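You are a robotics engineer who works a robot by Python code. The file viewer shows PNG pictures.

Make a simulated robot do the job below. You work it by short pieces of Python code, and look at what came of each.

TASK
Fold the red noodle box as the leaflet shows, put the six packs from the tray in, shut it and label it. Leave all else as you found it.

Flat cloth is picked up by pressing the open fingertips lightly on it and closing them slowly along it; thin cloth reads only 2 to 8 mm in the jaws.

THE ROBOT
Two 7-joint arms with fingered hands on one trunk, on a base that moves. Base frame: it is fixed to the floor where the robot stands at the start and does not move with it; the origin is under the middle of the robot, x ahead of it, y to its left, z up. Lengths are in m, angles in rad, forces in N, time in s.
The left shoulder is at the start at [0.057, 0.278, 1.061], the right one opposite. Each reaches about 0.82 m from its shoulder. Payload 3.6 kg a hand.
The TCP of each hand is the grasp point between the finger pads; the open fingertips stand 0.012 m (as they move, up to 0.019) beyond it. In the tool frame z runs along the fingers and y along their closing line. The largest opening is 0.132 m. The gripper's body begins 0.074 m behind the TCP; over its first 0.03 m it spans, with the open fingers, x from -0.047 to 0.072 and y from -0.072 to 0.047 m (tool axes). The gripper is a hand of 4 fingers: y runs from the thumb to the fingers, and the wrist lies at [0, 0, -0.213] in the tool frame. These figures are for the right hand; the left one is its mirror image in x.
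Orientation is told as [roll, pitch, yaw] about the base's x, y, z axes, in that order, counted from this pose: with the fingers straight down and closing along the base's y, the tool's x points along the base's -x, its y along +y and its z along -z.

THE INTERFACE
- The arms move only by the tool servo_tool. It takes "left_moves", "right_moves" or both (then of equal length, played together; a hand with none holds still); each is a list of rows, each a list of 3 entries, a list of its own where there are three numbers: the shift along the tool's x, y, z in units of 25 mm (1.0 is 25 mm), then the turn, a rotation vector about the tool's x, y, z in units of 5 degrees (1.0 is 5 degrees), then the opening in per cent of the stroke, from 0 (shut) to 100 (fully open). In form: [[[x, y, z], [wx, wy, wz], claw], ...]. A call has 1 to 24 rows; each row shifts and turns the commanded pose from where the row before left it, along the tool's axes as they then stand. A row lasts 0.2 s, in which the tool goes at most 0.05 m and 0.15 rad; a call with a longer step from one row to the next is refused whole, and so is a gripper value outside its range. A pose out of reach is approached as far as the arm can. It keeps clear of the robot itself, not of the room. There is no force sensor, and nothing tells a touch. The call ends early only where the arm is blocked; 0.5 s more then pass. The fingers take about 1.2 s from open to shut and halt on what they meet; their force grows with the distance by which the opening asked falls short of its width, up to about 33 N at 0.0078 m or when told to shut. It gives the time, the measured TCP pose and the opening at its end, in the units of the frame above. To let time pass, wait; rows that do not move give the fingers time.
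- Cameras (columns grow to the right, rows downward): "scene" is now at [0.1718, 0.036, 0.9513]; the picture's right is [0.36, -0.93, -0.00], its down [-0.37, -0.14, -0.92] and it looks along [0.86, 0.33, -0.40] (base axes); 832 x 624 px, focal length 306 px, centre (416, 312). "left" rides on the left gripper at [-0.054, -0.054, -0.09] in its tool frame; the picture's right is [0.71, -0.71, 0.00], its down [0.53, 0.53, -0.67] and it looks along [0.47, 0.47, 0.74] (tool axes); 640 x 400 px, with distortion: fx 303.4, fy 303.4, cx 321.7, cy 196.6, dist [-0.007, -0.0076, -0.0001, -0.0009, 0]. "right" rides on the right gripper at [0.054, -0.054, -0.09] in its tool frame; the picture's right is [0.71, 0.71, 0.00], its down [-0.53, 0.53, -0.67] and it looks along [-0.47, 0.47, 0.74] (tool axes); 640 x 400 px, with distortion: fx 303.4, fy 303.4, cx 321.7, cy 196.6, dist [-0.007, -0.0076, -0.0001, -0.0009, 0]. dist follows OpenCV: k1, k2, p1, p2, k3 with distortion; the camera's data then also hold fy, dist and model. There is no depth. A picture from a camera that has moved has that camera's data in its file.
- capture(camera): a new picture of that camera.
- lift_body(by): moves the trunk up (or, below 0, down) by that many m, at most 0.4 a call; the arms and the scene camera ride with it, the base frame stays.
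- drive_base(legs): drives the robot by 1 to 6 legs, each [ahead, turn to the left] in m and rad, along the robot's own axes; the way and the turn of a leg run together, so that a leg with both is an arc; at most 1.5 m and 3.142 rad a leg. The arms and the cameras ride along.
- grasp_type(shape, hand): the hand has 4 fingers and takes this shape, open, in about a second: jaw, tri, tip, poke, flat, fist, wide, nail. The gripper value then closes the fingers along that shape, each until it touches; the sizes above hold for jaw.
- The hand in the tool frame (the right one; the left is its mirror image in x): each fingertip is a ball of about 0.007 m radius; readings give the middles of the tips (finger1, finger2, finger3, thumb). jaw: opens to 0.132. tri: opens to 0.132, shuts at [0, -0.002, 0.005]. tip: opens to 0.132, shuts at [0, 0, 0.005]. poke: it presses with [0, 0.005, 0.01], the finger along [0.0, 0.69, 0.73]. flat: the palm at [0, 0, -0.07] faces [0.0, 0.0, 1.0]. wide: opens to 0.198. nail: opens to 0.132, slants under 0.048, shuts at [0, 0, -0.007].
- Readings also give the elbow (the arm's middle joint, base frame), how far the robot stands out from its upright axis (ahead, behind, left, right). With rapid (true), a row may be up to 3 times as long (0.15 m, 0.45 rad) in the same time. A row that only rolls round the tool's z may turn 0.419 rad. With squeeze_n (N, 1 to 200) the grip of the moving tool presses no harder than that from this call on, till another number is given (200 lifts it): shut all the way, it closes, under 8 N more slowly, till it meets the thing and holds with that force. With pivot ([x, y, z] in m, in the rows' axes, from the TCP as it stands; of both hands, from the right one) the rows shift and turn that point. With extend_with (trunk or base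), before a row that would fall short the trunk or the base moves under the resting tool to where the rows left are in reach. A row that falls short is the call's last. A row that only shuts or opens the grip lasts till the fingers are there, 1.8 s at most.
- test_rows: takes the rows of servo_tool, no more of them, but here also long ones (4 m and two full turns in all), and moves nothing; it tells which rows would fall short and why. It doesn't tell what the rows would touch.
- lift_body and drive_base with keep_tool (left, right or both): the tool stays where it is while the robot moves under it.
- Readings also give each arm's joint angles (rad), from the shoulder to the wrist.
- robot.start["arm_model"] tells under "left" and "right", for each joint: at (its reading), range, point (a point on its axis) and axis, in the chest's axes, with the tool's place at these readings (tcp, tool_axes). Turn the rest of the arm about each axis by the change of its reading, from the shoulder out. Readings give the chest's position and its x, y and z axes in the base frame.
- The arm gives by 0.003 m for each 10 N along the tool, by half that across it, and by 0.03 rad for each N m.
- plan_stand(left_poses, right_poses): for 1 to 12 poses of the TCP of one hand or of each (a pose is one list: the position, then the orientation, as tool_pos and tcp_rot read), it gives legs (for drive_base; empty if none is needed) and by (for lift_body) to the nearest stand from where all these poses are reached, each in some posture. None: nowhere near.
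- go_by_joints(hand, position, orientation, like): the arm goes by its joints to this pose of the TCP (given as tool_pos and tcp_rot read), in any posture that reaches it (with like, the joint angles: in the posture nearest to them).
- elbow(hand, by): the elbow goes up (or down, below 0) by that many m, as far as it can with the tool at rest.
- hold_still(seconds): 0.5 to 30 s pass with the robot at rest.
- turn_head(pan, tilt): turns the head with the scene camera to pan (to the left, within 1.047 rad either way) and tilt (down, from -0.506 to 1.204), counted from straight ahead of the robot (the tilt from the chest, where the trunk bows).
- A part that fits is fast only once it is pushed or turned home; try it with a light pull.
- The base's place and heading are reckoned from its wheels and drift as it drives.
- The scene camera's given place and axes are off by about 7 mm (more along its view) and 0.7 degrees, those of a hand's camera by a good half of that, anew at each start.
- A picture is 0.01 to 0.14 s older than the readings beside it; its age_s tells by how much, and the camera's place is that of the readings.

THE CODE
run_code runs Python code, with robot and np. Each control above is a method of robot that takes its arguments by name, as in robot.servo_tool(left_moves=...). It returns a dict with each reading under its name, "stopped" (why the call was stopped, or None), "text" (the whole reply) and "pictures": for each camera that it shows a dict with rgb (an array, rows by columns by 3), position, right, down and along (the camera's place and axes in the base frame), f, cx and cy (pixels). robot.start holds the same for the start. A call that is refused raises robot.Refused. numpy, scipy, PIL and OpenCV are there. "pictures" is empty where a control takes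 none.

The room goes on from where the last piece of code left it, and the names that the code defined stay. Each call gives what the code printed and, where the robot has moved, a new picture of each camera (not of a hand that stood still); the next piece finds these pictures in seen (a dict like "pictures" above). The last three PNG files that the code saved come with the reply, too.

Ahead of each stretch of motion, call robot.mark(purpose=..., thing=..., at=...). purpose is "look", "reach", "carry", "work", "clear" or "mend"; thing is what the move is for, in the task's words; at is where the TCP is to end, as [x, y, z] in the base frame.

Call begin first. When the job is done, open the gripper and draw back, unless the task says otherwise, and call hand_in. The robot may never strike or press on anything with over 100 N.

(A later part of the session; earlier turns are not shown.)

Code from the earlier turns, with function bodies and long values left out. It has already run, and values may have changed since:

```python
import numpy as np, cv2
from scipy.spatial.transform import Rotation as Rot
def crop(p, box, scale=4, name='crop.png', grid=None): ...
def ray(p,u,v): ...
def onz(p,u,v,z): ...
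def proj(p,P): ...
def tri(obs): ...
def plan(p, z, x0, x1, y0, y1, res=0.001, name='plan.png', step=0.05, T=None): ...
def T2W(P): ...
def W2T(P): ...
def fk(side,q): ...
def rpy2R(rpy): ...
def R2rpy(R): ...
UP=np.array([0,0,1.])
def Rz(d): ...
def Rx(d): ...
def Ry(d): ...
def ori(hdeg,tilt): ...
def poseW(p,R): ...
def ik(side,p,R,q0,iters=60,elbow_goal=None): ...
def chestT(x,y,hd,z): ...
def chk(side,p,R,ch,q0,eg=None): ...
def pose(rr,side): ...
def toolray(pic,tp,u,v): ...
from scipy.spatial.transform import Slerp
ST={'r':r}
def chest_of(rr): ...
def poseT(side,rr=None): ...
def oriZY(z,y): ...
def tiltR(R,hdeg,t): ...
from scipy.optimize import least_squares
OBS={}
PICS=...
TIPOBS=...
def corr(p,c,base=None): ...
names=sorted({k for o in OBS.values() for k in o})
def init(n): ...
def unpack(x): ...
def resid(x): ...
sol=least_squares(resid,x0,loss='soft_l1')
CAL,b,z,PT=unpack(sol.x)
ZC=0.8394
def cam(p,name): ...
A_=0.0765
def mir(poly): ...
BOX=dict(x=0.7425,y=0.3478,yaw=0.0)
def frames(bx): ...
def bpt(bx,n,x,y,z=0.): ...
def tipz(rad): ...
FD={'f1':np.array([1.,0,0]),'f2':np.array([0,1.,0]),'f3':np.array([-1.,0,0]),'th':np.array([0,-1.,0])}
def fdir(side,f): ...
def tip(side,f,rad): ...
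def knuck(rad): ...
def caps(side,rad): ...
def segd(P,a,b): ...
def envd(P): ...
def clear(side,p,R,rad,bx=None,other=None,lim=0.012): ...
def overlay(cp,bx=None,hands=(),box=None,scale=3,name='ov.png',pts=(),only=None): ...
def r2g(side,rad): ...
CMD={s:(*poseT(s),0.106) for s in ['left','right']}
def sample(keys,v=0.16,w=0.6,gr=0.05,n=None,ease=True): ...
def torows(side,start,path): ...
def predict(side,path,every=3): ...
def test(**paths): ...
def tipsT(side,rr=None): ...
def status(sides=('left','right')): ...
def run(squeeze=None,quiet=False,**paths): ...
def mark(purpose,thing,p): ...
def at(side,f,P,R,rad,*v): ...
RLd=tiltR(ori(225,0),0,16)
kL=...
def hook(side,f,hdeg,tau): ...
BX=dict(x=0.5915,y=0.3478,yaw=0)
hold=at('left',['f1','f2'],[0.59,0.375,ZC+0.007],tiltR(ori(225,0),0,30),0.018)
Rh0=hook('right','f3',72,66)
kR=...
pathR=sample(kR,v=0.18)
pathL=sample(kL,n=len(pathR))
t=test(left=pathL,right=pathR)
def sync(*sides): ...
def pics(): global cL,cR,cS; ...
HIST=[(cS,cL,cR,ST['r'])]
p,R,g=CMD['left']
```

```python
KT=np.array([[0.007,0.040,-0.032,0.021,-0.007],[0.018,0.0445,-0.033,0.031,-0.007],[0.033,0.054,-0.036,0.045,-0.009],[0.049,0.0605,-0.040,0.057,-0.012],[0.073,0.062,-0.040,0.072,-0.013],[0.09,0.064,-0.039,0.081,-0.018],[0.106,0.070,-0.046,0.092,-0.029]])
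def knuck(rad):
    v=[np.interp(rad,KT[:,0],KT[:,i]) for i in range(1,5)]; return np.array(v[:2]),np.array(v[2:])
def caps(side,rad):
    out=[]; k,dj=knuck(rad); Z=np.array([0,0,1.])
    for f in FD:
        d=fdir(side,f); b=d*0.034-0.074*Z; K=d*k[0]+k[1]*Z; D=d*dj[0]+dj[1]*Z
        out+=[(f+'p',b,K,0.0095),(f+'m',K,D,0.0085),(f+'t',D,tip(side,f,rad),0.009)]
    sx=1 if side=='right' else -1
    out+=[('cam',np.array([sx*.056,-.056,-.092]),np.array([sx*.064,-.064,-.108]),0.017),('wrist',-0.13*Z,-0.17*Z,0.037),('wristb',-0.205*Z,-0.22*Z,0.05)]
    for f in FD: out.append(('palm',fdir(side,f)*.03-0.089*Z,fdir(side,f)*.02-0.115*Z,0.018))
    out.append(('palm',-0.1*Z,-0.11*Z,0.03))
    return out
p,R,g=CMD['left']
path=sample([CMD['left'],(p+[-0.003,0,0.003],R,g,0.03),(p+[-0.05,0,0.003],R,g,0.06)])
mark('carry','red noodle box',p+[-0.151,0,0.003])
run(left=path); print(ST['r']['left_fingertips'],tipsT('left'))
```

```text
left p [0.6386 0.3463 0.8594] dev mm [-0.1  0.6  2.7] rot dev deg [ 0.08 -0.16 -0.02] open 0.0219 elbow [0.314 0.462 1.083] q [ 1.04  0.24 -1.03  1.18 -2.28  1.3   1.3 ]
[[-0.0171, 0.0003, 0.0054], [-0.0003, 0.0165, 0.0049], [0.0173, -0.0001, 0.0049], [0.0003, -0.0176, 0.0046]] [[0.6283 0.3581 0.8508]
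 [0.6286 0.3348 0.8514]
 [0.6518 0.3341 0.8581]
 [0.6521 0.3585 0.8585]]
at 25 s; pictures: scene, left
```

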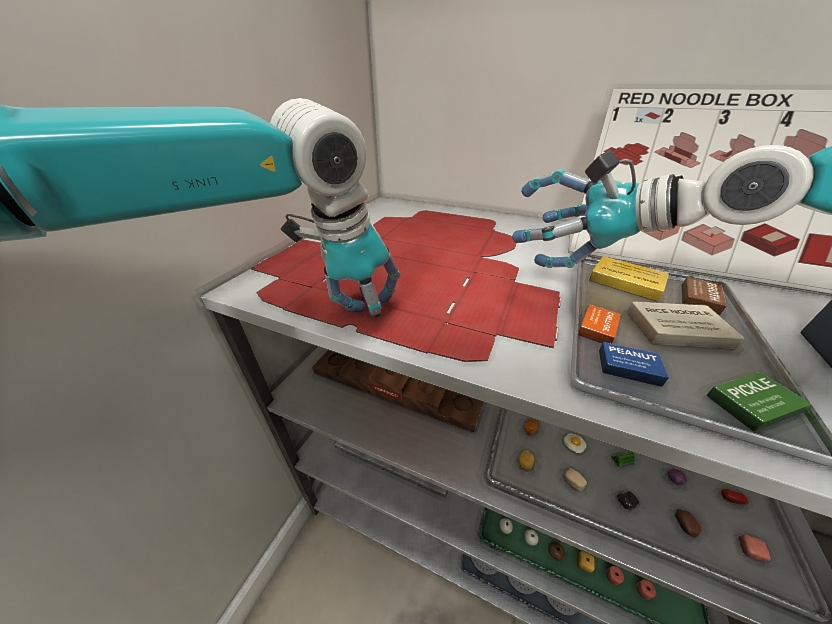

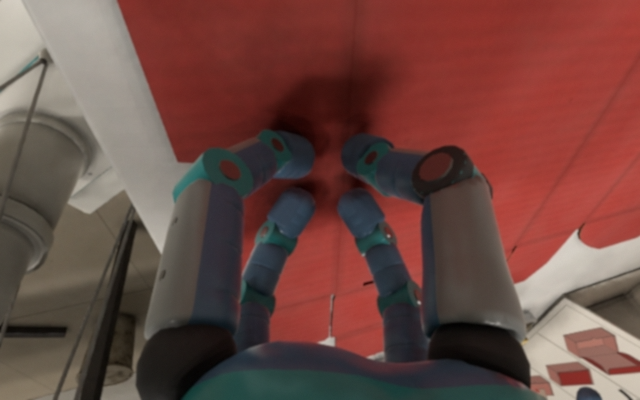

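```python
pics(); h=HIST[0]
crop(h[2],(20,0,460,330),3,'a.png',20)
crop(h[1],(40,160,640,360),2.5,'b.png',20)
overlay(cS,None,[('left',*poseT('left'),0.018)],(315,255,415,335),12,'c.png',pts=list(tipsT('left')))
```

```text
at 25 s; pictures: a.png, b.png, c.png
```

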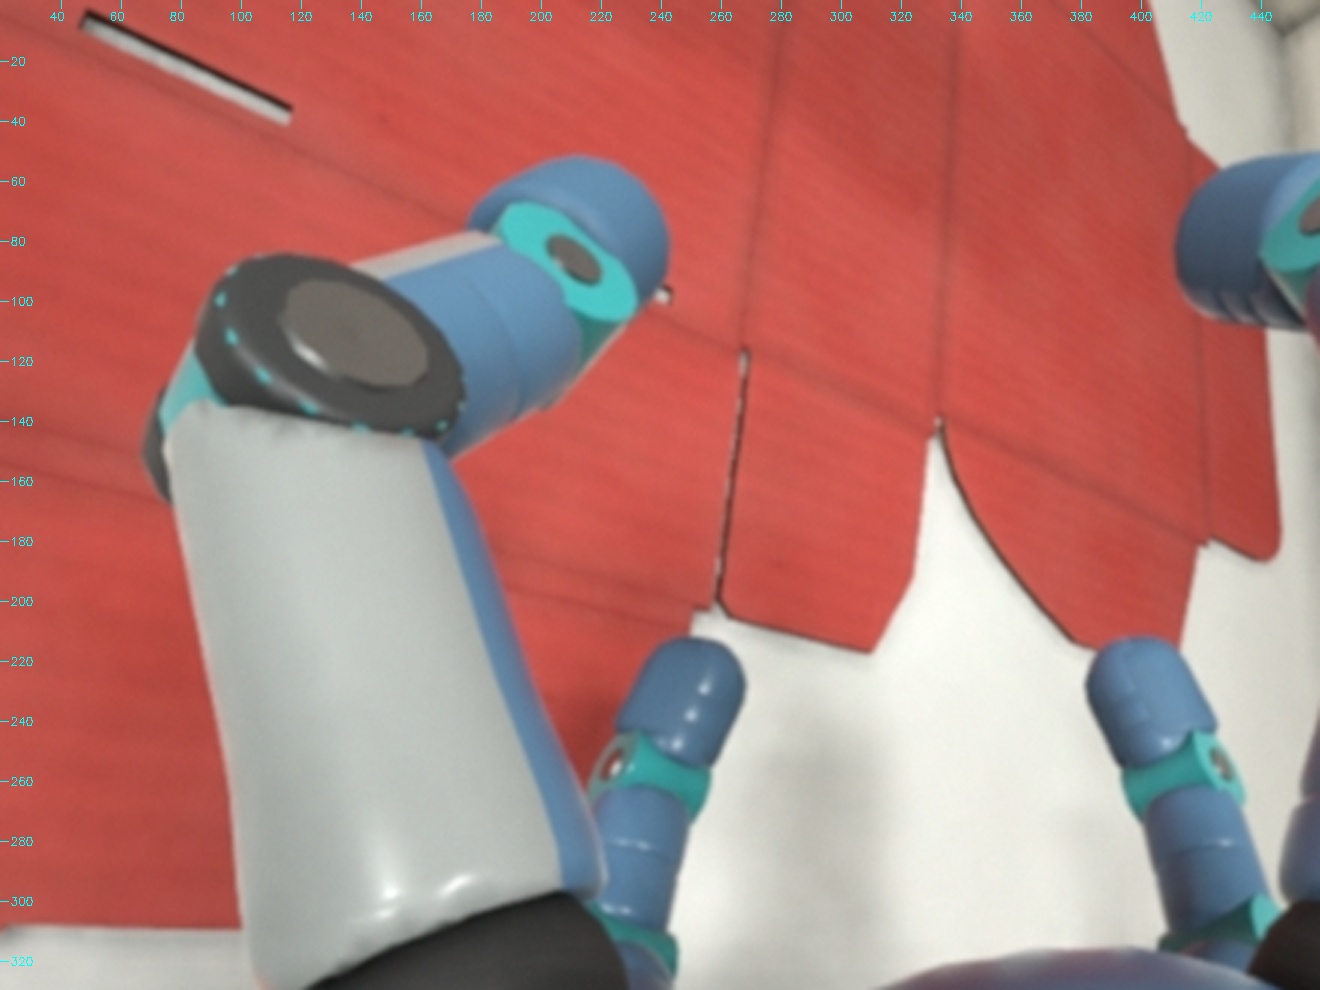

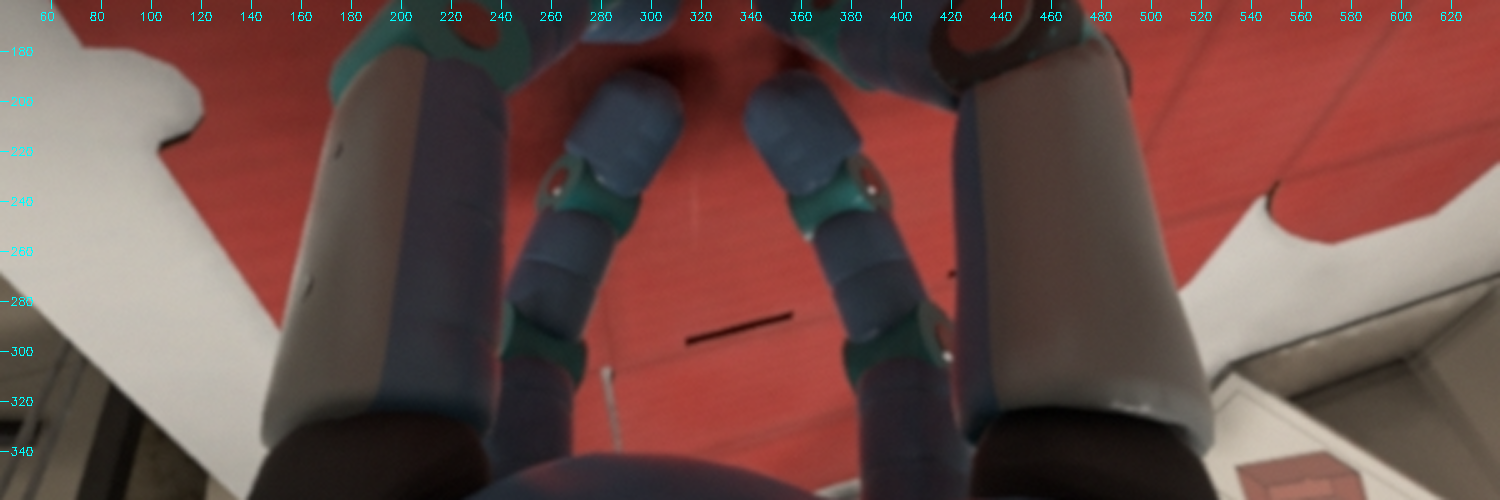

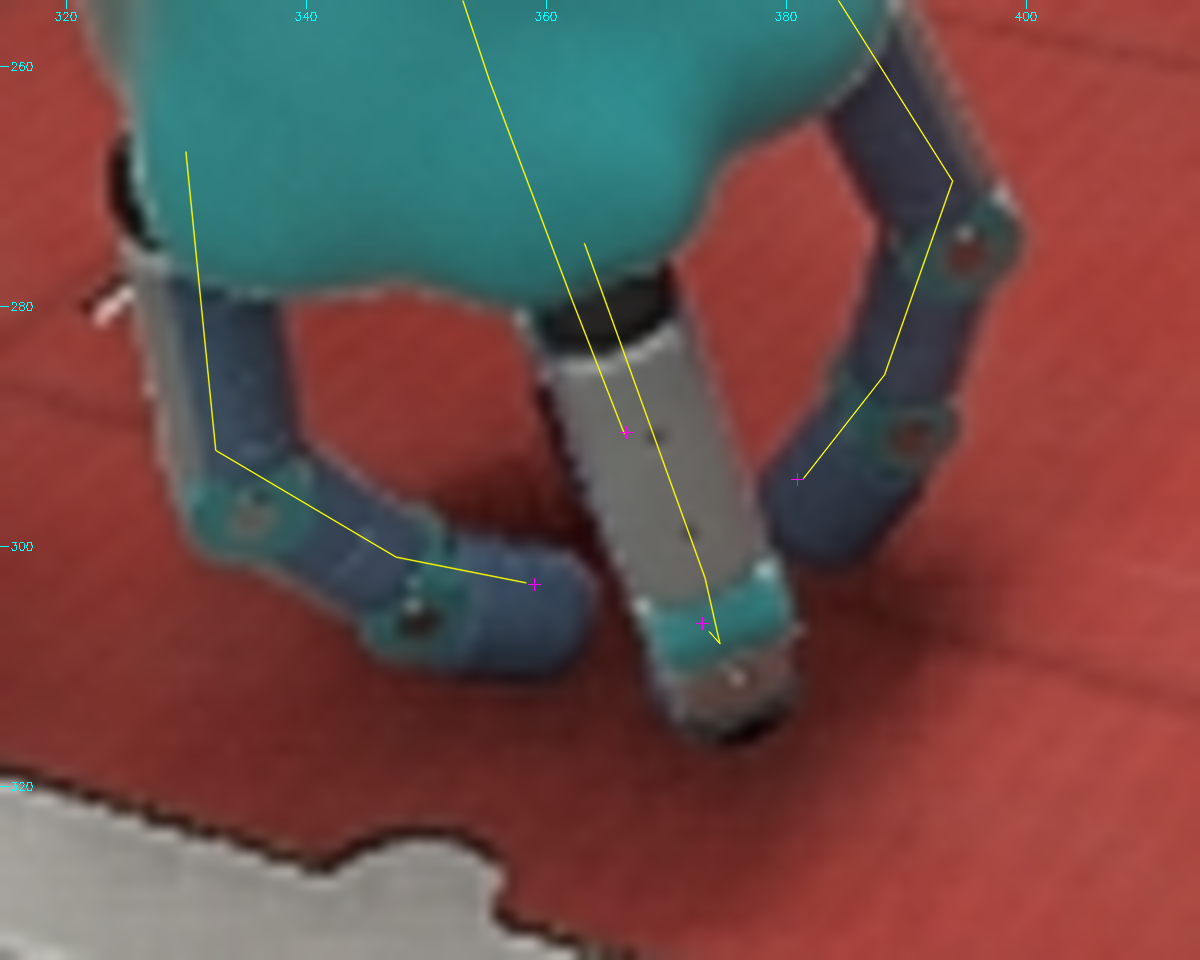

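```python
def uncal(c,name):
    q=dict(c)
    for k in ['position','right','down','along']: q[k]=T2W(q[k])
    A=np.stack([q['right'],q['down'],q['along']],1)@Rot.from_rotvec(CAL[name][3:]).as_matrix().T
    q.update(position=q['position']-A@CAL[name][:3],right=A[:,0],down=A[:,1],along=A[:,2]); return q
def cu(X,Y,x0,y0,s): return (x0+X/s-0.5,y0+Y/s-0.5)
PICS['R5']=(uncal(h[2],'right'),'right',1); PICS['L5']=(uncal(h[1],'left'),'left',1)
OBS['R5']=dict(sRf=cu(187,66,20,0,3),bBR=cu(746,347,20,0,3),V=cu(938,417,20,0,3),RBe=cu(872,650,20,0,3),RBe2=cu(914,574,20,0,3),Df2=cu(1079,639,20,0,3))
OBS['L5']=dict(nL=cu(82,46,40,160,2.5),nR=cu(159,152,40,160,2.5),sRf=cu(739,328,40,160,2.5),bFR=cu(607,366,40,160,2.5),V=cu(1276,182,40,160,2.5),Df2=cu(1334,244,40,160,2.5),Df=cu(1436,213,40,160,2.5))
def resid(x):
    C,b,z,PT=unpack(x); out=[]
    for k,o in OBS.items():
        p,cam_,ep=PICS[k]; q=corr(p,C[cam_],b if ep==0 else None)
        out.append((proj(q,[PT[n] for n in o])-np.array(list(o.values()))).ravel()/(1.2 if k[1]=='5' else 0.6))
    for k,X,uv in TIPOBS:
        p,cam_,ep=PICS[k]; out.append((proj(corr(p,C[cam_]),X)[0]-uv)/3)
    out+= [C['scene']/np.r_[.004,.004,.007,[.008]*3],C['left']/np.r_[.0025,.0025,.004,[.0045]*3],C['right']/np.r_[.0025,.0025,.004,[.0045]*3],b/[.01,.01,.02]]
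    return np.concatenate(out)
sol2=least_squares(resid,sol.x,loss='soft_l1'); CAL2,b,z,PT=unpack(sol2.x)
print(CAL2,z,np.sqrt(np.diag(np.linalg.inv(sol2.jac.T@sol2.jac)))[21],np.sqrt(np.mean(sol2.fun**2)))
print(sol2.fun[-63:-21].round(1))
for n in names: print(n,W2T(PT[n])[:2],end='; ')
crop(seen['scene'],(230,200,580,380),4,'a.png',10);
```

```text
{'scene': array([-0.0019,  0.0067, -0.0018,  0.0072,  0.0063,  0.0033]), 'left': array([-0.0023, -0.0012, -0.0048,  0.002 , -0.0036, -0.0038]), 'right': array([-0.0028,  0.0019, -0.0018, -0.0119,  0.0031, -0.0053])} 0.8427281106745734 0.0013701155115439464 0.5961436048287375
[ 0.2  0.1 -0.5  0.3  0.3 -0.3  0.3  0.  -0.1  0.2 -1.4 -0.2  2.3  0.   1.4 -0.6 -0.  -0.4  0.4  0.8 -0.3  0.6 -0.3  0.   0.5  0.2 -0.2  1.  -0.3  1.   0.2
  0.8 -0.4  0.9  0.1  1.3  0.1  1.   0.3 -0.2 -0.  -0.1]
Df [1.008  0.1841]; Df2 [0.9516 0.1842]; LBe [0.8667 0.5349]; LFe [0.615  0.5335]; LFe2 [0.6031 0.5081]; LWb [0.8132 0.6071]; LWf [0.6704 0.605 ]; RBe [0.869  0.1625]; RBe2 [0.8813 0.1871]; RFe [0.6167 0.1611]; RFe2 [0.6039 0.1863]; RWb [0.8133 0.0908]; RWf [0.6721 0.0904]; V [0.8875 0.24  ]; bBL [0.8198 0.4654]; bBR [0.82  0.232]; bFL [0.6636 0.4632]; bFR [0.6646 0.2318]; nL [0.5982 0.3587]; nR [0.5987 0.3365]; sLb [0.7813 0.4596]; sRb [0.7829 0.2367]; sRf [0.7021 0.2363]; tFL [0.5593 0.6077]; tFR [ 0.5631 -0.3555];
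at 25 s; pictures: a.png
```

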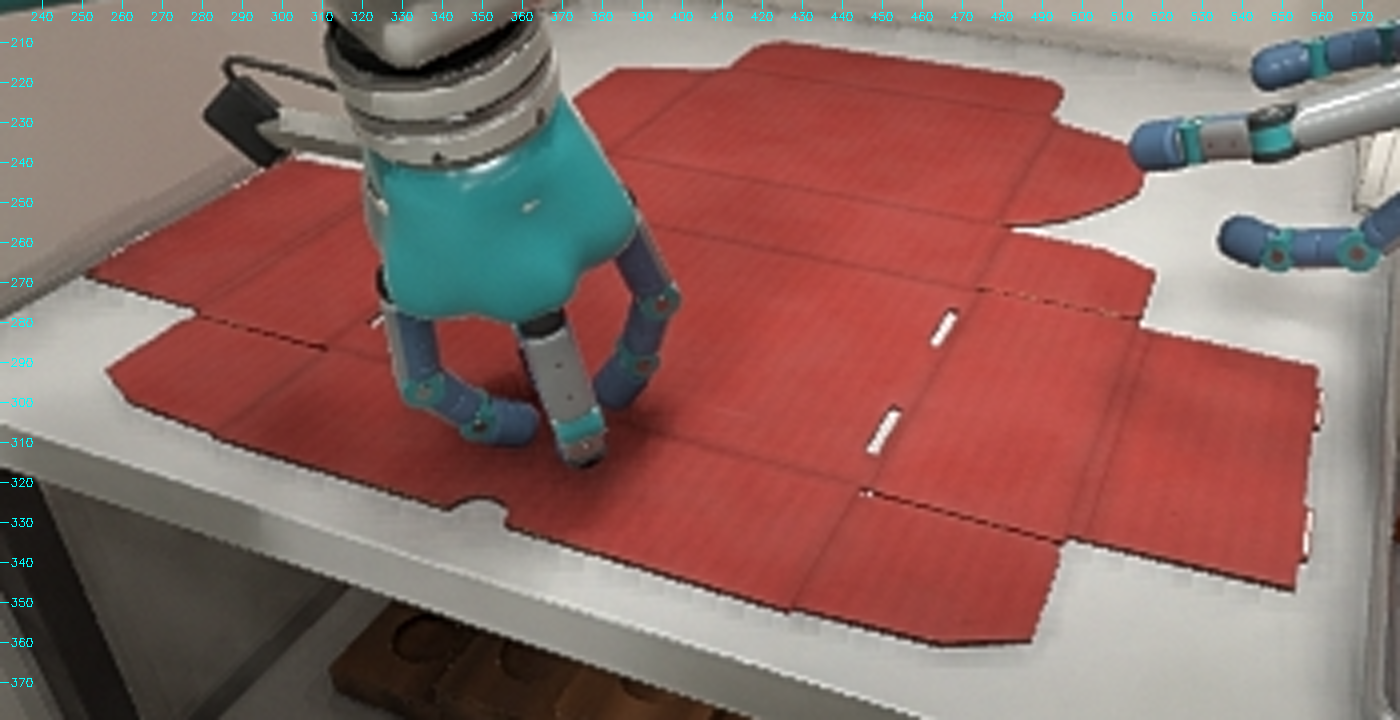

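```python
CAL=CAL2; ZC=0.843; ZT=0.841; pics()
FEAT=dict(LWf=('iL',-.071,.2587),LWb=('iL',.071,.2587),RWf=('iR',-.071,-.2587),RWb=('iR',.071,-.2587),LFe=('efL',-.127,.187),LFe2=('efL',-.1397,.162),RFe=('efR',-.127,-.187),RFe2=('efR',-.1397,-.162),
 RBe=('ebR',.127,-.187),RBe2=('ebR',.1397,-.162),LBe=('ebL',.127,.187),LBe2=('ebL',.1397,.162),sRf=('base',-.0405,-.1118),sRb=('base',.0405,-.1118),sLf=('base',-.0405,.1118),sLb=('base',.0405,.1118),
 nL=('front',-.1445,.011),nR=('front',-.1445,-.011),bFR=('base',-.0785,-.1162),bFL=('base',-.0785,.1162),bBR=('base',.0775,-.1165),bBL=('base',.0775,.1165),V=('lid',.1455,-.1085),VL=('lid',.1455,.1085),
 Df=('dR',.2665,-.1645),Df2=('dR',.2095,-.1645),DLf=('dL',.2665,.1645),DLf2=('dL',.2095,.1645),fTR=('front',-.1445,-.1158),fTL=('front',-.1445,.1158),lTR=('lid',.2945,-.1075),lTL=('lid',.2945,.1075),
 oRf=('oR',-.077,-.1868),oRb=('oR',.077,-.1868),oLf=('oL',-.077,.1868),oLb=('oL',.077,.1868),bTR=('back',.1455,-.1158),bTL=('back',.1455,.1158))
def fit(bx,free,obs,sig=None):
    "obs: list of (picture, {feature: (u,v)})"
    sc=np.array([0.01 if k in('x','y','dz') else 5. for k in free]); x0=np.array([bx.get(k,0.) for k in free],float)
    def res(x):
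        b=dict(bx); b.update(zip(free,x0+x*sc)); F=frames(b); out=[]
        for c,o in obs:
            for n,uv in o.items():
                pn,a,bb=FEAT[n] if isinstance(n,str) else n; R,t=F[pn]; out.append(proj(c,R@[a,bb,0.0005]+t)[0]-uv)
        return np.r_[np.concatenate(out),0.05*x]
    s=least_squares(res,np.zeros(len(free)),loss='soft_l1'); b=dict(bx); b.update({k:round(float(v),4) for k,v in zip(free,x0+s.x*sc)})
    print(b,'res',s.fun[:-len(free)].round(1)); return b
c=lambda X,Y:cu(X,Y,230,200,4)
BOX=fit(BOX,['x','y','yaw'],[(cS,dict(LWf=c(84,274),LFe=c(105,371),RWf=c(1295,588),RWb=c(1320,368),RFe=c(1031,638),sRf=c(884,430),sRb=c(944,328),RBe=c(1156,271)))])
NEAR=['f1','f2']
xs=BOX['x']-A_-0.010
k=[CMD['left'],at('left',NEAR,[0.630,0.348,0.868],RLd,0.03,0.08),at('left',NEAR,[xs,0.348,0.868],RLd,0.08),at('left',NEAR,[xs,0.348,0.856],RLd,0.08,0.04),at('left',NEAR,[xs,0.348,ZC+0.007-0.0015],RLd,0.08,0.02)]
path=sample(k); predict('left',path); t=test(left=path); print(t)
if 'every row is in reach' in t:
    mark('reach','red noodle box',path[-1][0]); run(left=path); print(tipsT('left'))
```

```text
{'x': 0.7296, 'y': 0.3494, 'yaw': 0.1072} res [-0.4 -0.2 -0.2 -0.3 -0.   0.2 -0.2 -0.5 -0.   0.6  0.1 -0.3  0.2 -0.4  0.5 -0.1]
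l 0 [0.642 0.347 0.865] [ 1.05  0.24 -1.03  1.17 -2.27  1.31  1.29] err 0.0001 d 0.532 [0.32 0.46 1.09]
l 3 [0.666 0.348 0.882] [ 1.12  0.19 -1.    1.04 -2.24  1.3   1.23] err 0.0000 d 0.550 [0.34 0.44 1.11]
l 6 [0.695 0.348 0.885] [ 1.2   0.08 -0.98  0.78 -2.2   1.24  1.12] err 0.0000 d 0.577 [0.36 0.41 1.12]
l 9 [0.697 0.348 0.87 ] [ 1.2   0.05 -0.99  0.72 -2.2   1.2   1.09] err 0.0001 d 0.583 [0.36 0.4  1.12]
l 11 [0.697 0.348 0.866] [ 1.19  0.05 -0.99  0.7  -2.2   1.19  1.08] err 0.0000 d 0.584 [0.36 0.4  1.12]
every row is in reach
left fingertips at the last pose, as now bent (base frame): [[0.75, 0.199, 0.858], [0.745, 0.176, 0.858], [0.767, 0.17, 0.864], [0.773, 0.194, 0.865]]
left p [0.6955 0.3478 0.8662] dev mm [-1.4 -0.2  0.3] rot dev deg [ 0.12 -0.11 -0.36] open 0.1439 elbow [0.358 0.403 1.123] q [ 1.2   0.05 -1.    0.7  -2.19  1.18  1.08]
[[0.6408 0.4044 0.8506]
 [0.6415 0.2919 0.8487]
 [0.7497 0.2909 0.8805]
 [0.7508 0.4041 0.8815]]
at 28 s; pictures: scene, left
```

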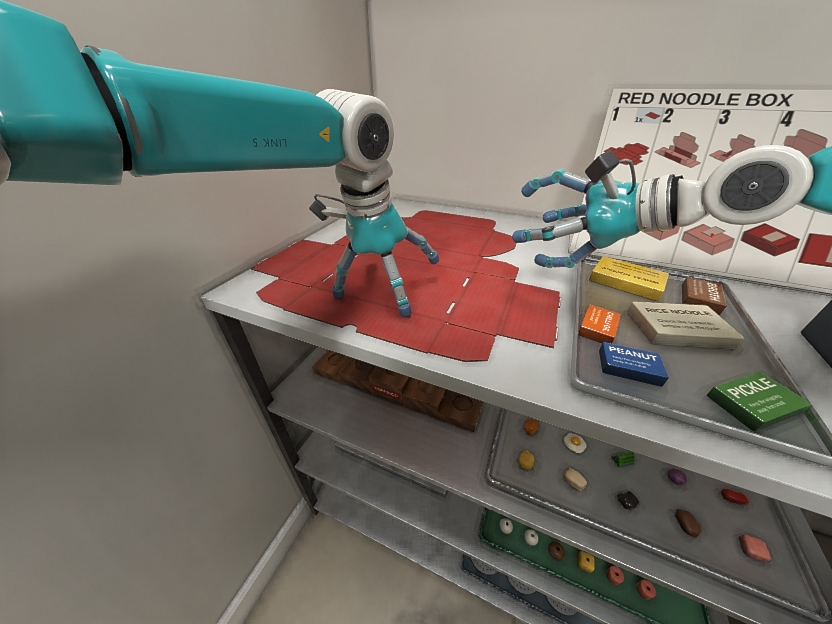

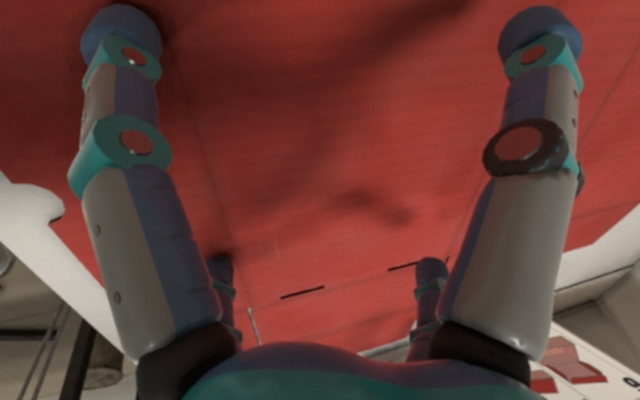

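```python
p,R,g=CMD['left']
mark('carry','red noodle box',p+[-0.07,0,-0.0025])
run(left=[(p+[0,0,-0.0015],R,g),(p+[0,0,-0.0025],R,g)]); print(tipsT('left'))
dz=poseT('left')[0][2]-CMD['left'][0][2]
if dz>0.001:
    p,R,g=CMD['left']; run(left=sample([CMD['left'],(p+[-0.035,0,0],R,g,0.05)])); print(tipsT('left'))
```

```text
left p [0.6956 0.3476 0.866 ] dev mm [-1.4 -0.4  2.6] rot dev deg [ 0.04 -0.03 -0.44] open 0.1443 elbow [0.357 0.399 1.121] q [ 1.2   0.04 -1.    0.69 -2.19  1.18  1.07]
[[0.6409 0.4043 0.8504]
 [0.6414 0.2917 0.8486]
 [0.7497 0.2906 0.8803]
 [0.751  0.4038 0.8811]]
left p [0.6621 0.3486 0.8644] dev mm [0.2 0.6 1. ] rot dev deg [ 0.   -0.07 -0.22] open 0.1458 elbow [0.33  0.443 1.101] q [ 1.1   0.19 -1.03  1.03 -2.24  1.27  1.23]
[[0.6093 0.4048 0.8484]
 [0.6082 0.2926 0.847 ]
 [0.7164 0.2919 0.8788]
 [0.7173 0.4051 0.8795]]
at 30 s; pictures: scene, left
```

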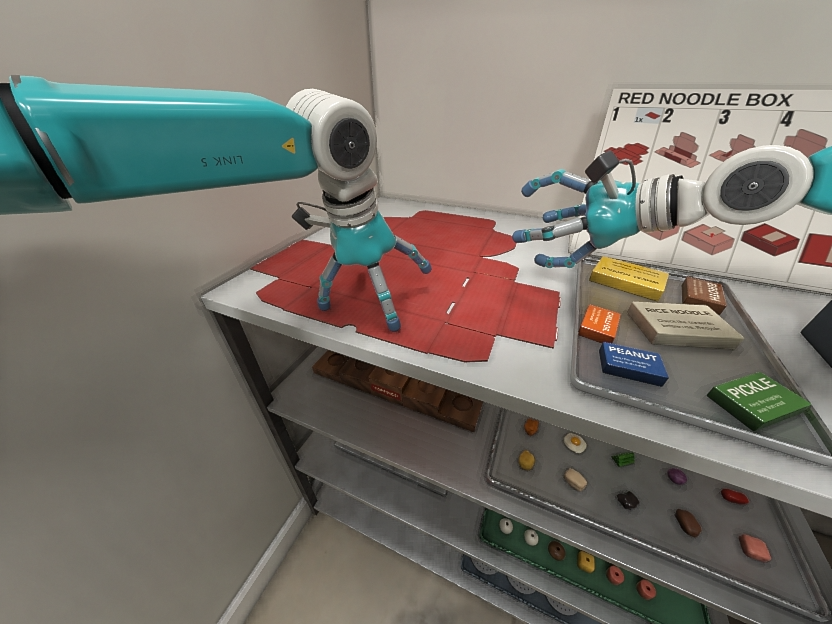

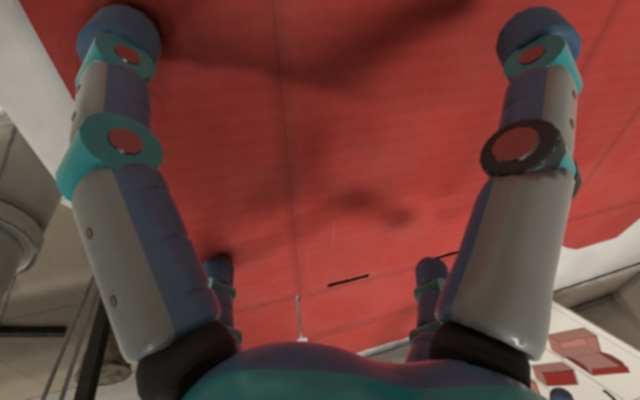

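```python
ZC=0.842; ZT=0.840
p,R,g=CMD['left']
kL=[CMD['left'],(p+[-0.003,0,0.015],R,g,0.05),at('left',NEAR,[0.56,0.355,0.875],RLd,0.08,0.08)]
Rv=hook('right','f3',60,58)
PV=bpt(BOX,'base',0.1525,-0.137); print(PV)
kR=[CMD['right'],at('right','f3',[PV[0]-0.01,PV[1]-0.015,0.88],Rv,0.073,0.1),at('right','f3',[PV[0],PV[1],ZT+0.007+0.006],Rv,0.073,0.05)]
pathR=sample(kR); pathL=sample(kL,n=len(pathR)); predict('right',pathR); predict('left',pathL)
for i in range(0,len(pathR),2): print(i,clear('right',*pathR[i],BOX,('left',*pathL[i])))
t=test(left=pathL,right=pathR); print(t)
if 'every row is in reach' in t:
    mark('reach','red noodle box',pathR[-1][0]); run(left=pathL,right=pathR); print(tipsT('right'))
```

```text
[0.8824 0.2127 0.841 ]
r 0 [0.809 0.157 0.944] [ 0.73  1.   -1.02  1.59  1.38 -0.17  1.36] err 0.0001 d 0.463 [ 0.62 -0.27  1.12]
r 3 [0.861 0.2   0.944] [ 0.85  0.83 -0.99  1.34  1.26 -0.31  1.49] err 0.0000 d 0.507 [ 0.64 -0.21  1.11]
r 6 [0.89  0.228 0.945] [ 0.94  0.71 -0.98  1.17  1.1  -0.41  1.66] err 0.0000 d 0.533 [ 0.64 -0.17  1.11]
r 9 [0.899 0.241 0.923] [ 0.97  0.62 -1.01  1.    1.24 -0.35  1.49] err 0.0001 d 0.554 [ 0.64 -0.14  1.11]
r 10 [0.9   0.243 0.918] [ 0.97  0.61 -1.01  0.98  1.27 -0.34  1.46] err 0.0000 d 0.557 [ 0.64 -0.14  1.1 ]
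l 0 [0.662 0.348 0.866] [ 1.1   0.19 -1.03  1.03 -2.24  1.27  1.24] err 0.0000 d 0.551 [0.33 0.44 1.1 ]
l 3 [0.659 0.348 0.879] [ 1.11  0.21 -1.02  1.08 -2.23  1.3   1.26] err 0.0000 d 0.544 [0.33 0.45 1.1 ]
l 6 [0.645 0.35  0.887] [ 1.09  0.26 -1.02  1.2  -2.24  1.35  1.3 ] err 0.0001 d 0.529 [0.32 0.47 1.1 ]
l 9 [0.619 0.354 0.892] [ 1.04  0.34 -1.02  1.36 -2.25  1.39  1.36] err 0.0001 d 0.503 [0.3  0.49 1.09]
l 10 [0.614 0.355 0.892] [ 1.03  0.35 -1.02  1.39 -2.25  1.4   1.37] err 0.0000 d 0.498 [0.3  0.49 1.09]
0 
2 
4 
6 
8 
10 f3t/table:4 f3t/dR:5 f3t/ebR:6
every row is in reach
left fingertips at the last pose, as now bent (base frame): [[0.638, 0.277, 0.876], [0.612, 0.167, 0.875], [0.718, 0.143, 0.907], [0.744, 0.253, 0.907]]
right fingertips at the last pose, as now bent (base frame): [[0.952, 0.059, 0.957], [0.97, 0.006, 0.916], [0.916, 0.02, 0.874], [0.897, 0.074, 0.916]]
left p [0.6152 0.3568 0.8921] dev mm [ 1.4  1.8 -0.3] rot dev deg [ 0.08 -0.23 -0.35] open 0.1444 elbow [0.297 0.492 1.095] q [ 1.02  0.35 -1.    1.4  -2.27  1.41  1.35]
right p [0.8993 0.2428 0.9178] dev mm [-0.3  0.3  0.2] rot dev deg [-0.12  0.28  0.17] open 0.1321 elbow [ 0.634 -0.138  1.103] q [ 0.96  0.6  -0.98  0.97  1.28 -0.36  1.43]
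[[0.9214 0.2813 0.9763]
 [0.965  0.211  0.9147]
 [0.8823 0.2139 0.8524]
 [0.8382 0.284  0.9145]]
at 33 s; pictures: scene, right, left
```

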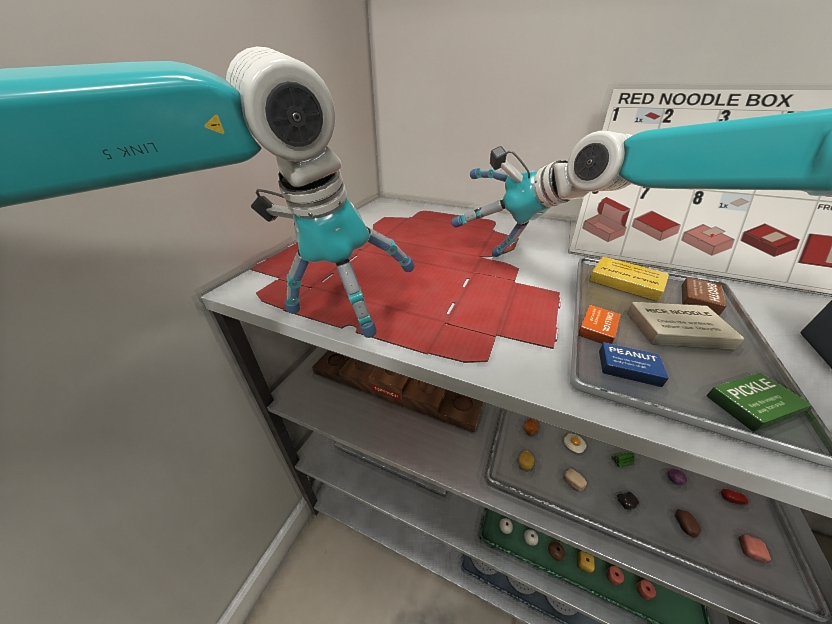

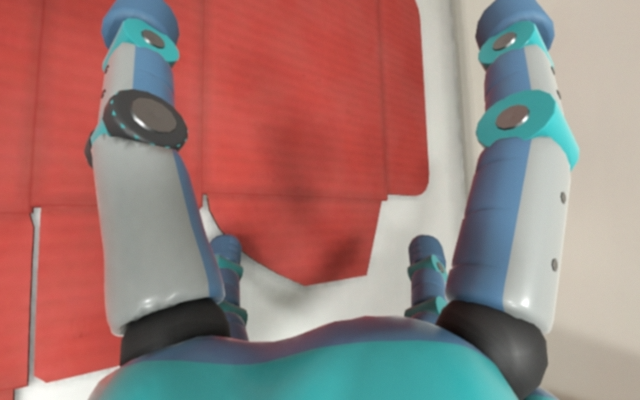

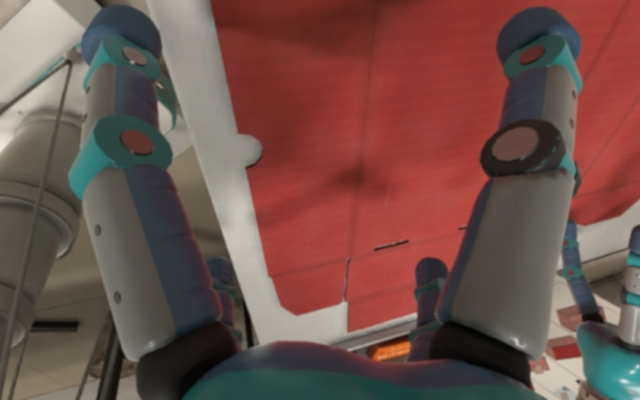

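```python
pics(); sync()
T3=tipsT('right')[2]
overlay(cR,BOX,[],(0,120,420,400),3,'a.png',pts=[T3,[T3[0],T3[1],ZT]])
overlay(cS,BOX,[],(440,200,570,300),9,'b.png',pts=[T3,[T3[0],T3[1],ZT]])
```

```text
at 33 s; pictures: a.png, b.png
```

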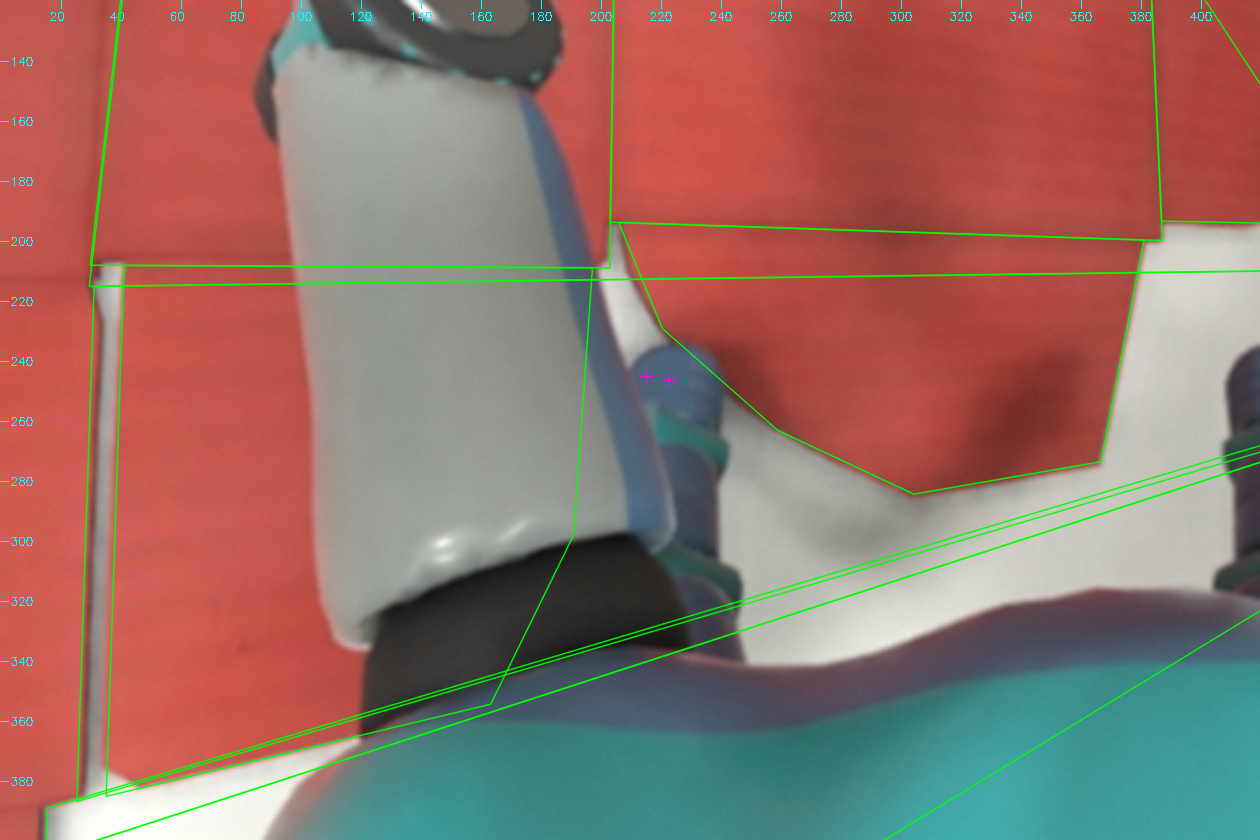

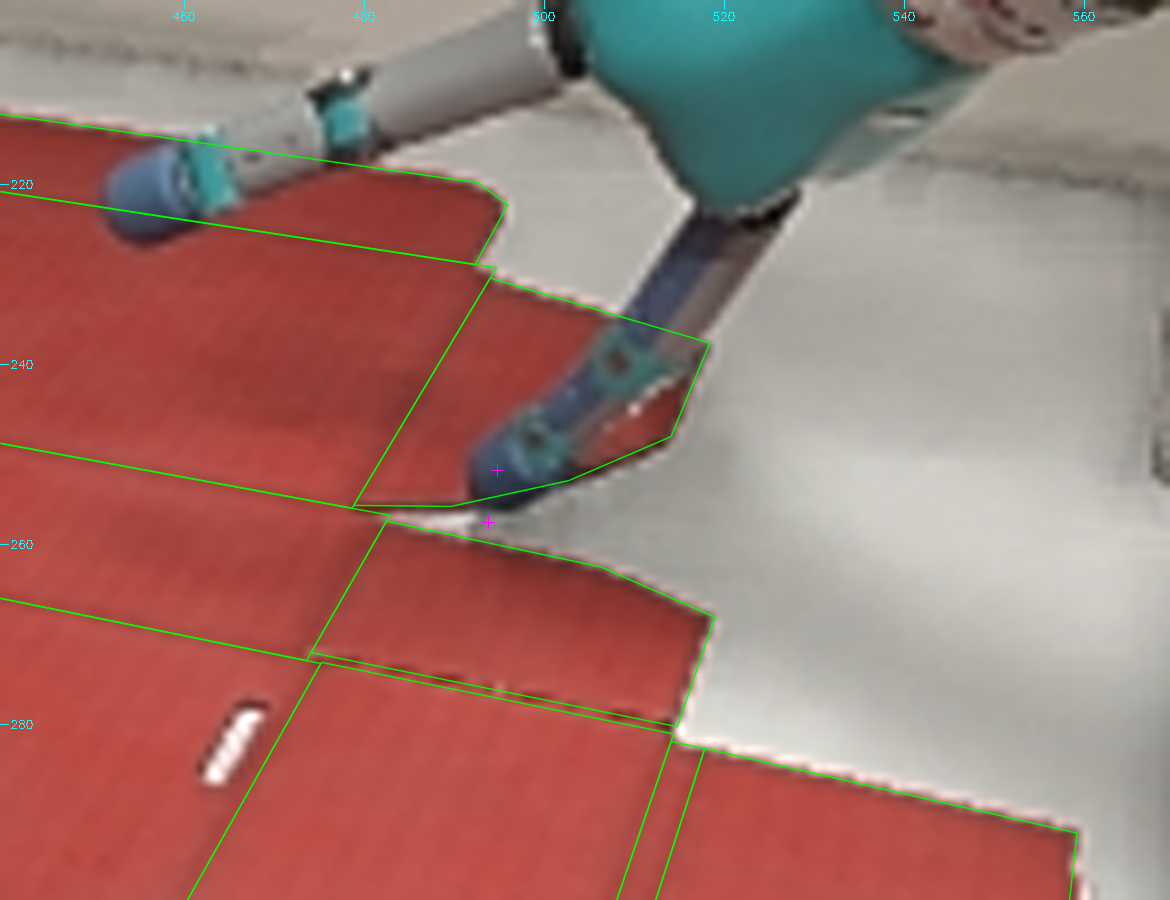

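```python
p,R,g=CMD['right']
mark('carry','red noodle box',p+[-0.145,0,-0.005])
run(right=[(p+[0,0,-0.003],R,g),(p+[0,0,-0.0055],R,g)]); print(tipsT('right')[2],ST['r']['right_fingertips'][2])
dz=poseT('right')[0][2]-CMD['right'][0][2]
if dz>0.0008:
    p,R,g=CMD['right']; up=max(0,dz-0.0015)
    run(right=sample([CMD['right'],(p+[-0.004,0,up],R,g,0.03),(p+[-0.055,0.003,up],R,g,0.045)])); print(tipsT('right')[2],ST['r']['right_fingertips'][2])
```

```text
right p [0.9005 0.2437 0.9127] dev mm [1.1 0.9 0.4] rot dev deg [ 0.   -0.    0.06] open 0.1321 elbow [ 0.635 -0.135  1.098] q [ 0.96  0.59 -0.98  0.96  1.3  -0.35  1.4 ]
[0.8834 0.2147 0.8473] [-0.0732, -0.0002, 0.0065]
at 33 s; pictures: scene, right
```

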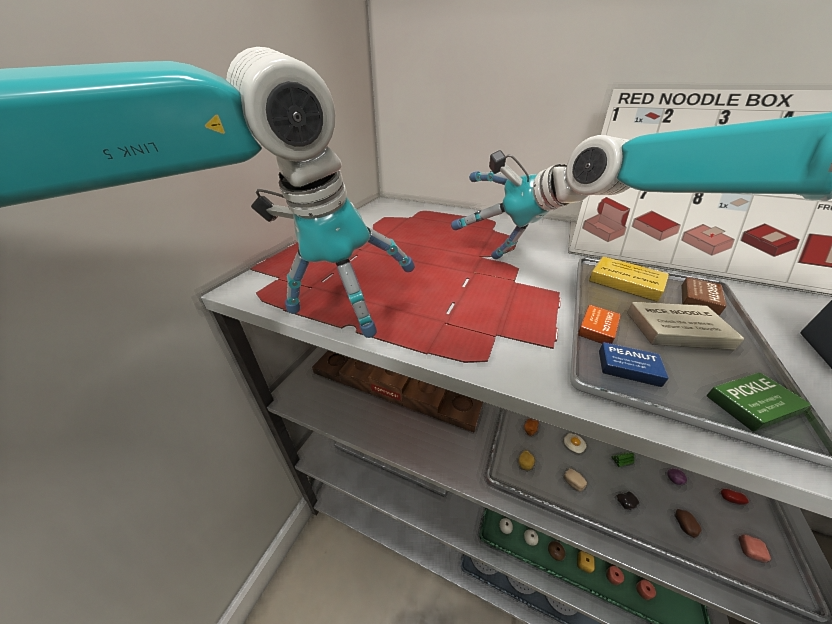

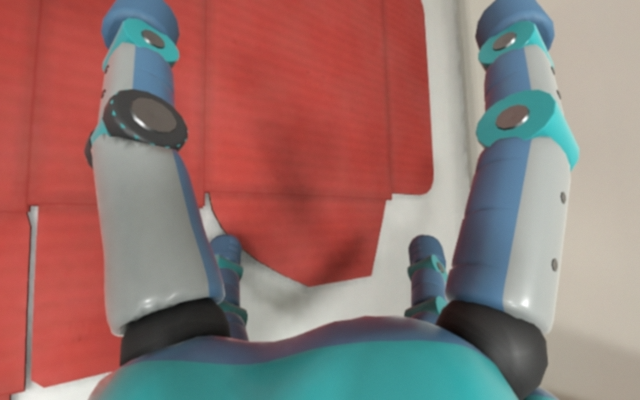

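```python
p,R,g=CMD['right']
run(right=[(p+[0,0,-0.002],R,g)]); print(tipsT('right')[2],ST['r']['right_fingertips'][2])
dz=poseT('right')[0][2]-CMD['right'][0][2]
if dz>0.0010:
    p,R,g=CMD['right']; up=max(0,dz-0.0018)
    run(right=sample([CMD['right'],(p+[-0.004,0,up],R,g,0.03),(p+[-0.055,0.003,up],R,g,0.045)])); print(tipsT('right')[2],ST['r']['right_fingertips'][2])
```

```text
right p [0.9009 0.242  0.9105] dev mm [ 1.6 -0.8  0.2] rot dev deg [-0.03  0.06  0.16] open 0.1317 elbow [ 0.635 -0.131  1.098] q [ 0.95  0.59 -0.98  0.95  1.31 -0.35  1.39]
[0.8836 0.2132 0.847 ] [-0.0716, -0.0006, 0.0055]
at 35 s; pictures: scene
```

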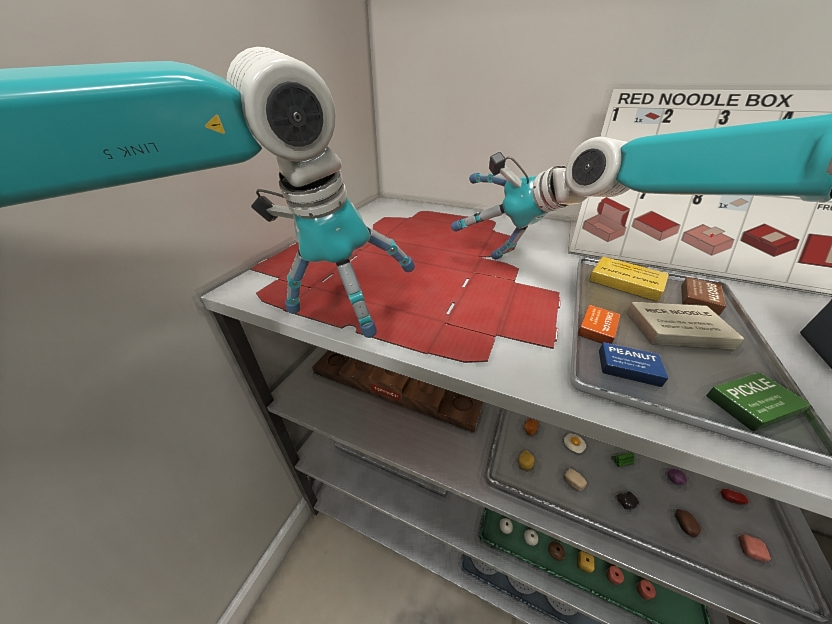

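```python
p,R,g=CMD['right']
run(right=sample([CMD['right'],(p+[-0.004,0,-0.0005],R,g,0.03),(p+[-0.06,0.003,-0.0005],R,g,0.045)])); print(tipsT('right')[2],ST['r']['right_fingertips'][2])
```

```text
right p [0.8415 0.2434 0.9108] dev mm [ 2.2 -2.4  1. ] rot dev deg [-0.4  -0.48 -0.11] open 0.1316 elbow [ 0.62  -0.166  1.07 ] q [ 0.81  0.63 -0.88  1.29  0.76 -0.48  1.86]
[0.8246 0.2128 0.8467] [-0.0729, 0.0001, 0.0048]
at 37 s; pictures: scene, right
```

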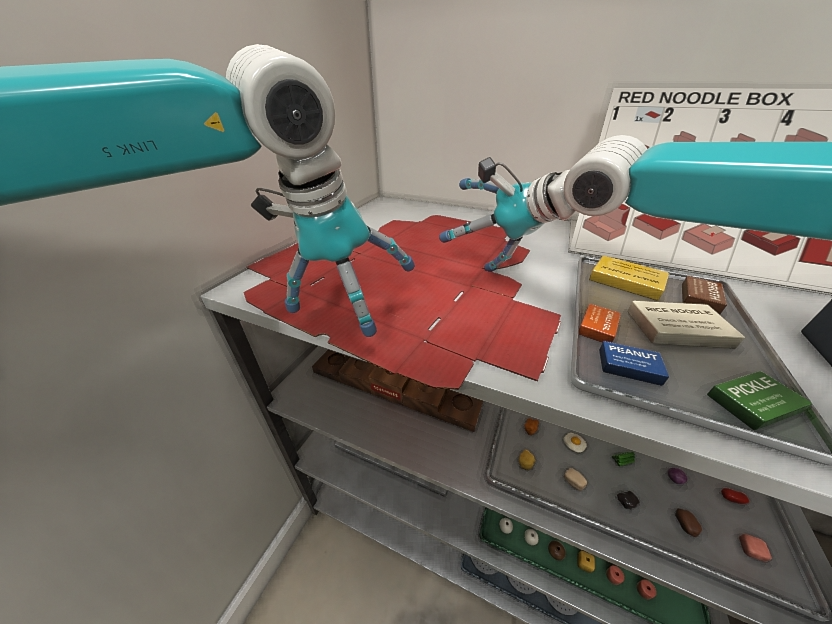

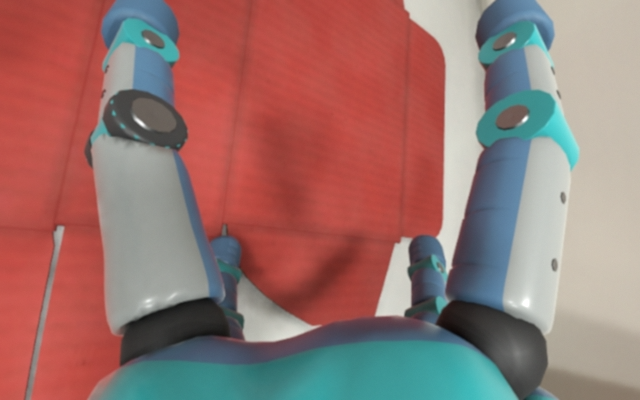

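```python
pics()
crop(cS,(230,200,580,400),4,'a.png',10);
```

```text
at 37 s; pictures: a.png
```

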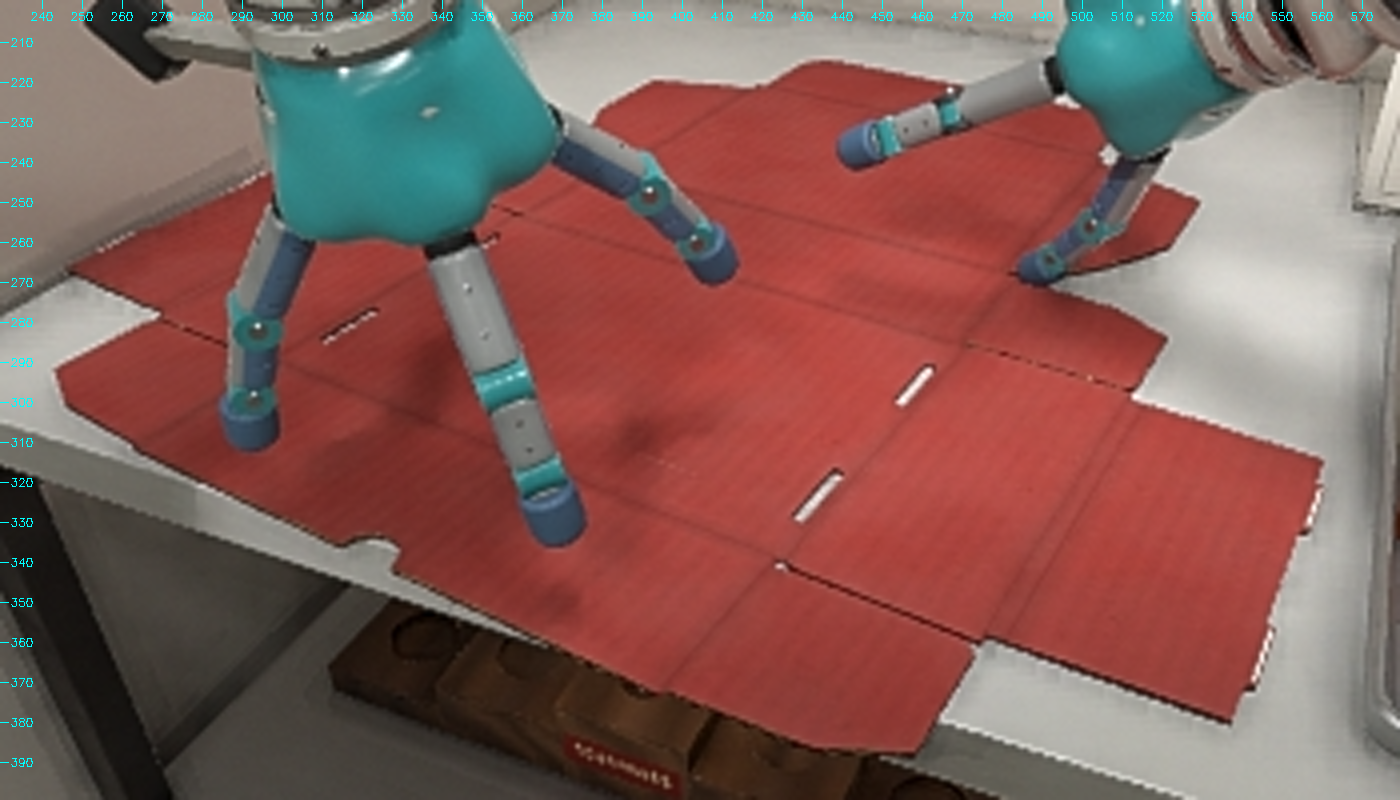

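```python
c=lambda X,Y:cu(X,Y,230,200,4)
BOX=fit(BOX,['x','y','yaw'],[(cS,dict(LWf=c(68,270),LFe=c(55,370),RWf=c(1231,720),RWb=c(1324,460),RFe=c(917,750),sRf=c(819,494),sRb=c(915,385),RBe=c(1168,339),Df=c(1200,201),sLf=c(350,325)))])
for n in ['LWf','LWb','RWf','RWb']: print(n,bpt(BOX,*FEAT[n]))
R0_,t0_=frames(BOX)['base']; print('tip in box',R0_.T@(tipsT('right')[2]-t0_))
```

```text
{'x': 0.6964, 'y': 0.3513, 'yaw': -7.0827} res [-0.1 -0.2  0.2  0.3 -0.1  0.2 -0.  -0.3 -0.5  0.8  0.3  0.2  0.4 -0.3 -0.1 -0.7 -0.4 -0.4  0.5 -0. ]
LWf [0.6578 0.6168 0.841 ]
LWb [0.7988 0.5993 0.841 ]
RWf [0.594  0.1033 0.841 ]
RWb [0.735  0.0858 0.841 ]
tip in box [ 0.1443 -0.1217  0.0057]
at 37 s; pictures: none, as the robot has not moved
```

```python
p,R,g=CMD['right']
mark('carry','red noodle box',p+[-0.10,0.012,-0.0005])
run(right=sample([CMD['right'],(p+[-0.10,0.012,-0.0005],R,g,0.045)])); print(tipsT('right')[2],ST['r']['right_fingertips'][2])
```

```text
right p [0.7491 0.2372 0.9155] dev mm [  9.8 -20.6   6.2] rot dev deg [-6.42 -1.87  0.72] open 0.1339 elbow [ 0.596 -0.187  1.037] q [ 0.66  0.6  -0.82  1.67  0.43 -0.83  2.05]
[0.7301 0.191  0.8497] [-0.0826, 0.0004, 0.0]
at 40 s; pictures: scene, right
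```

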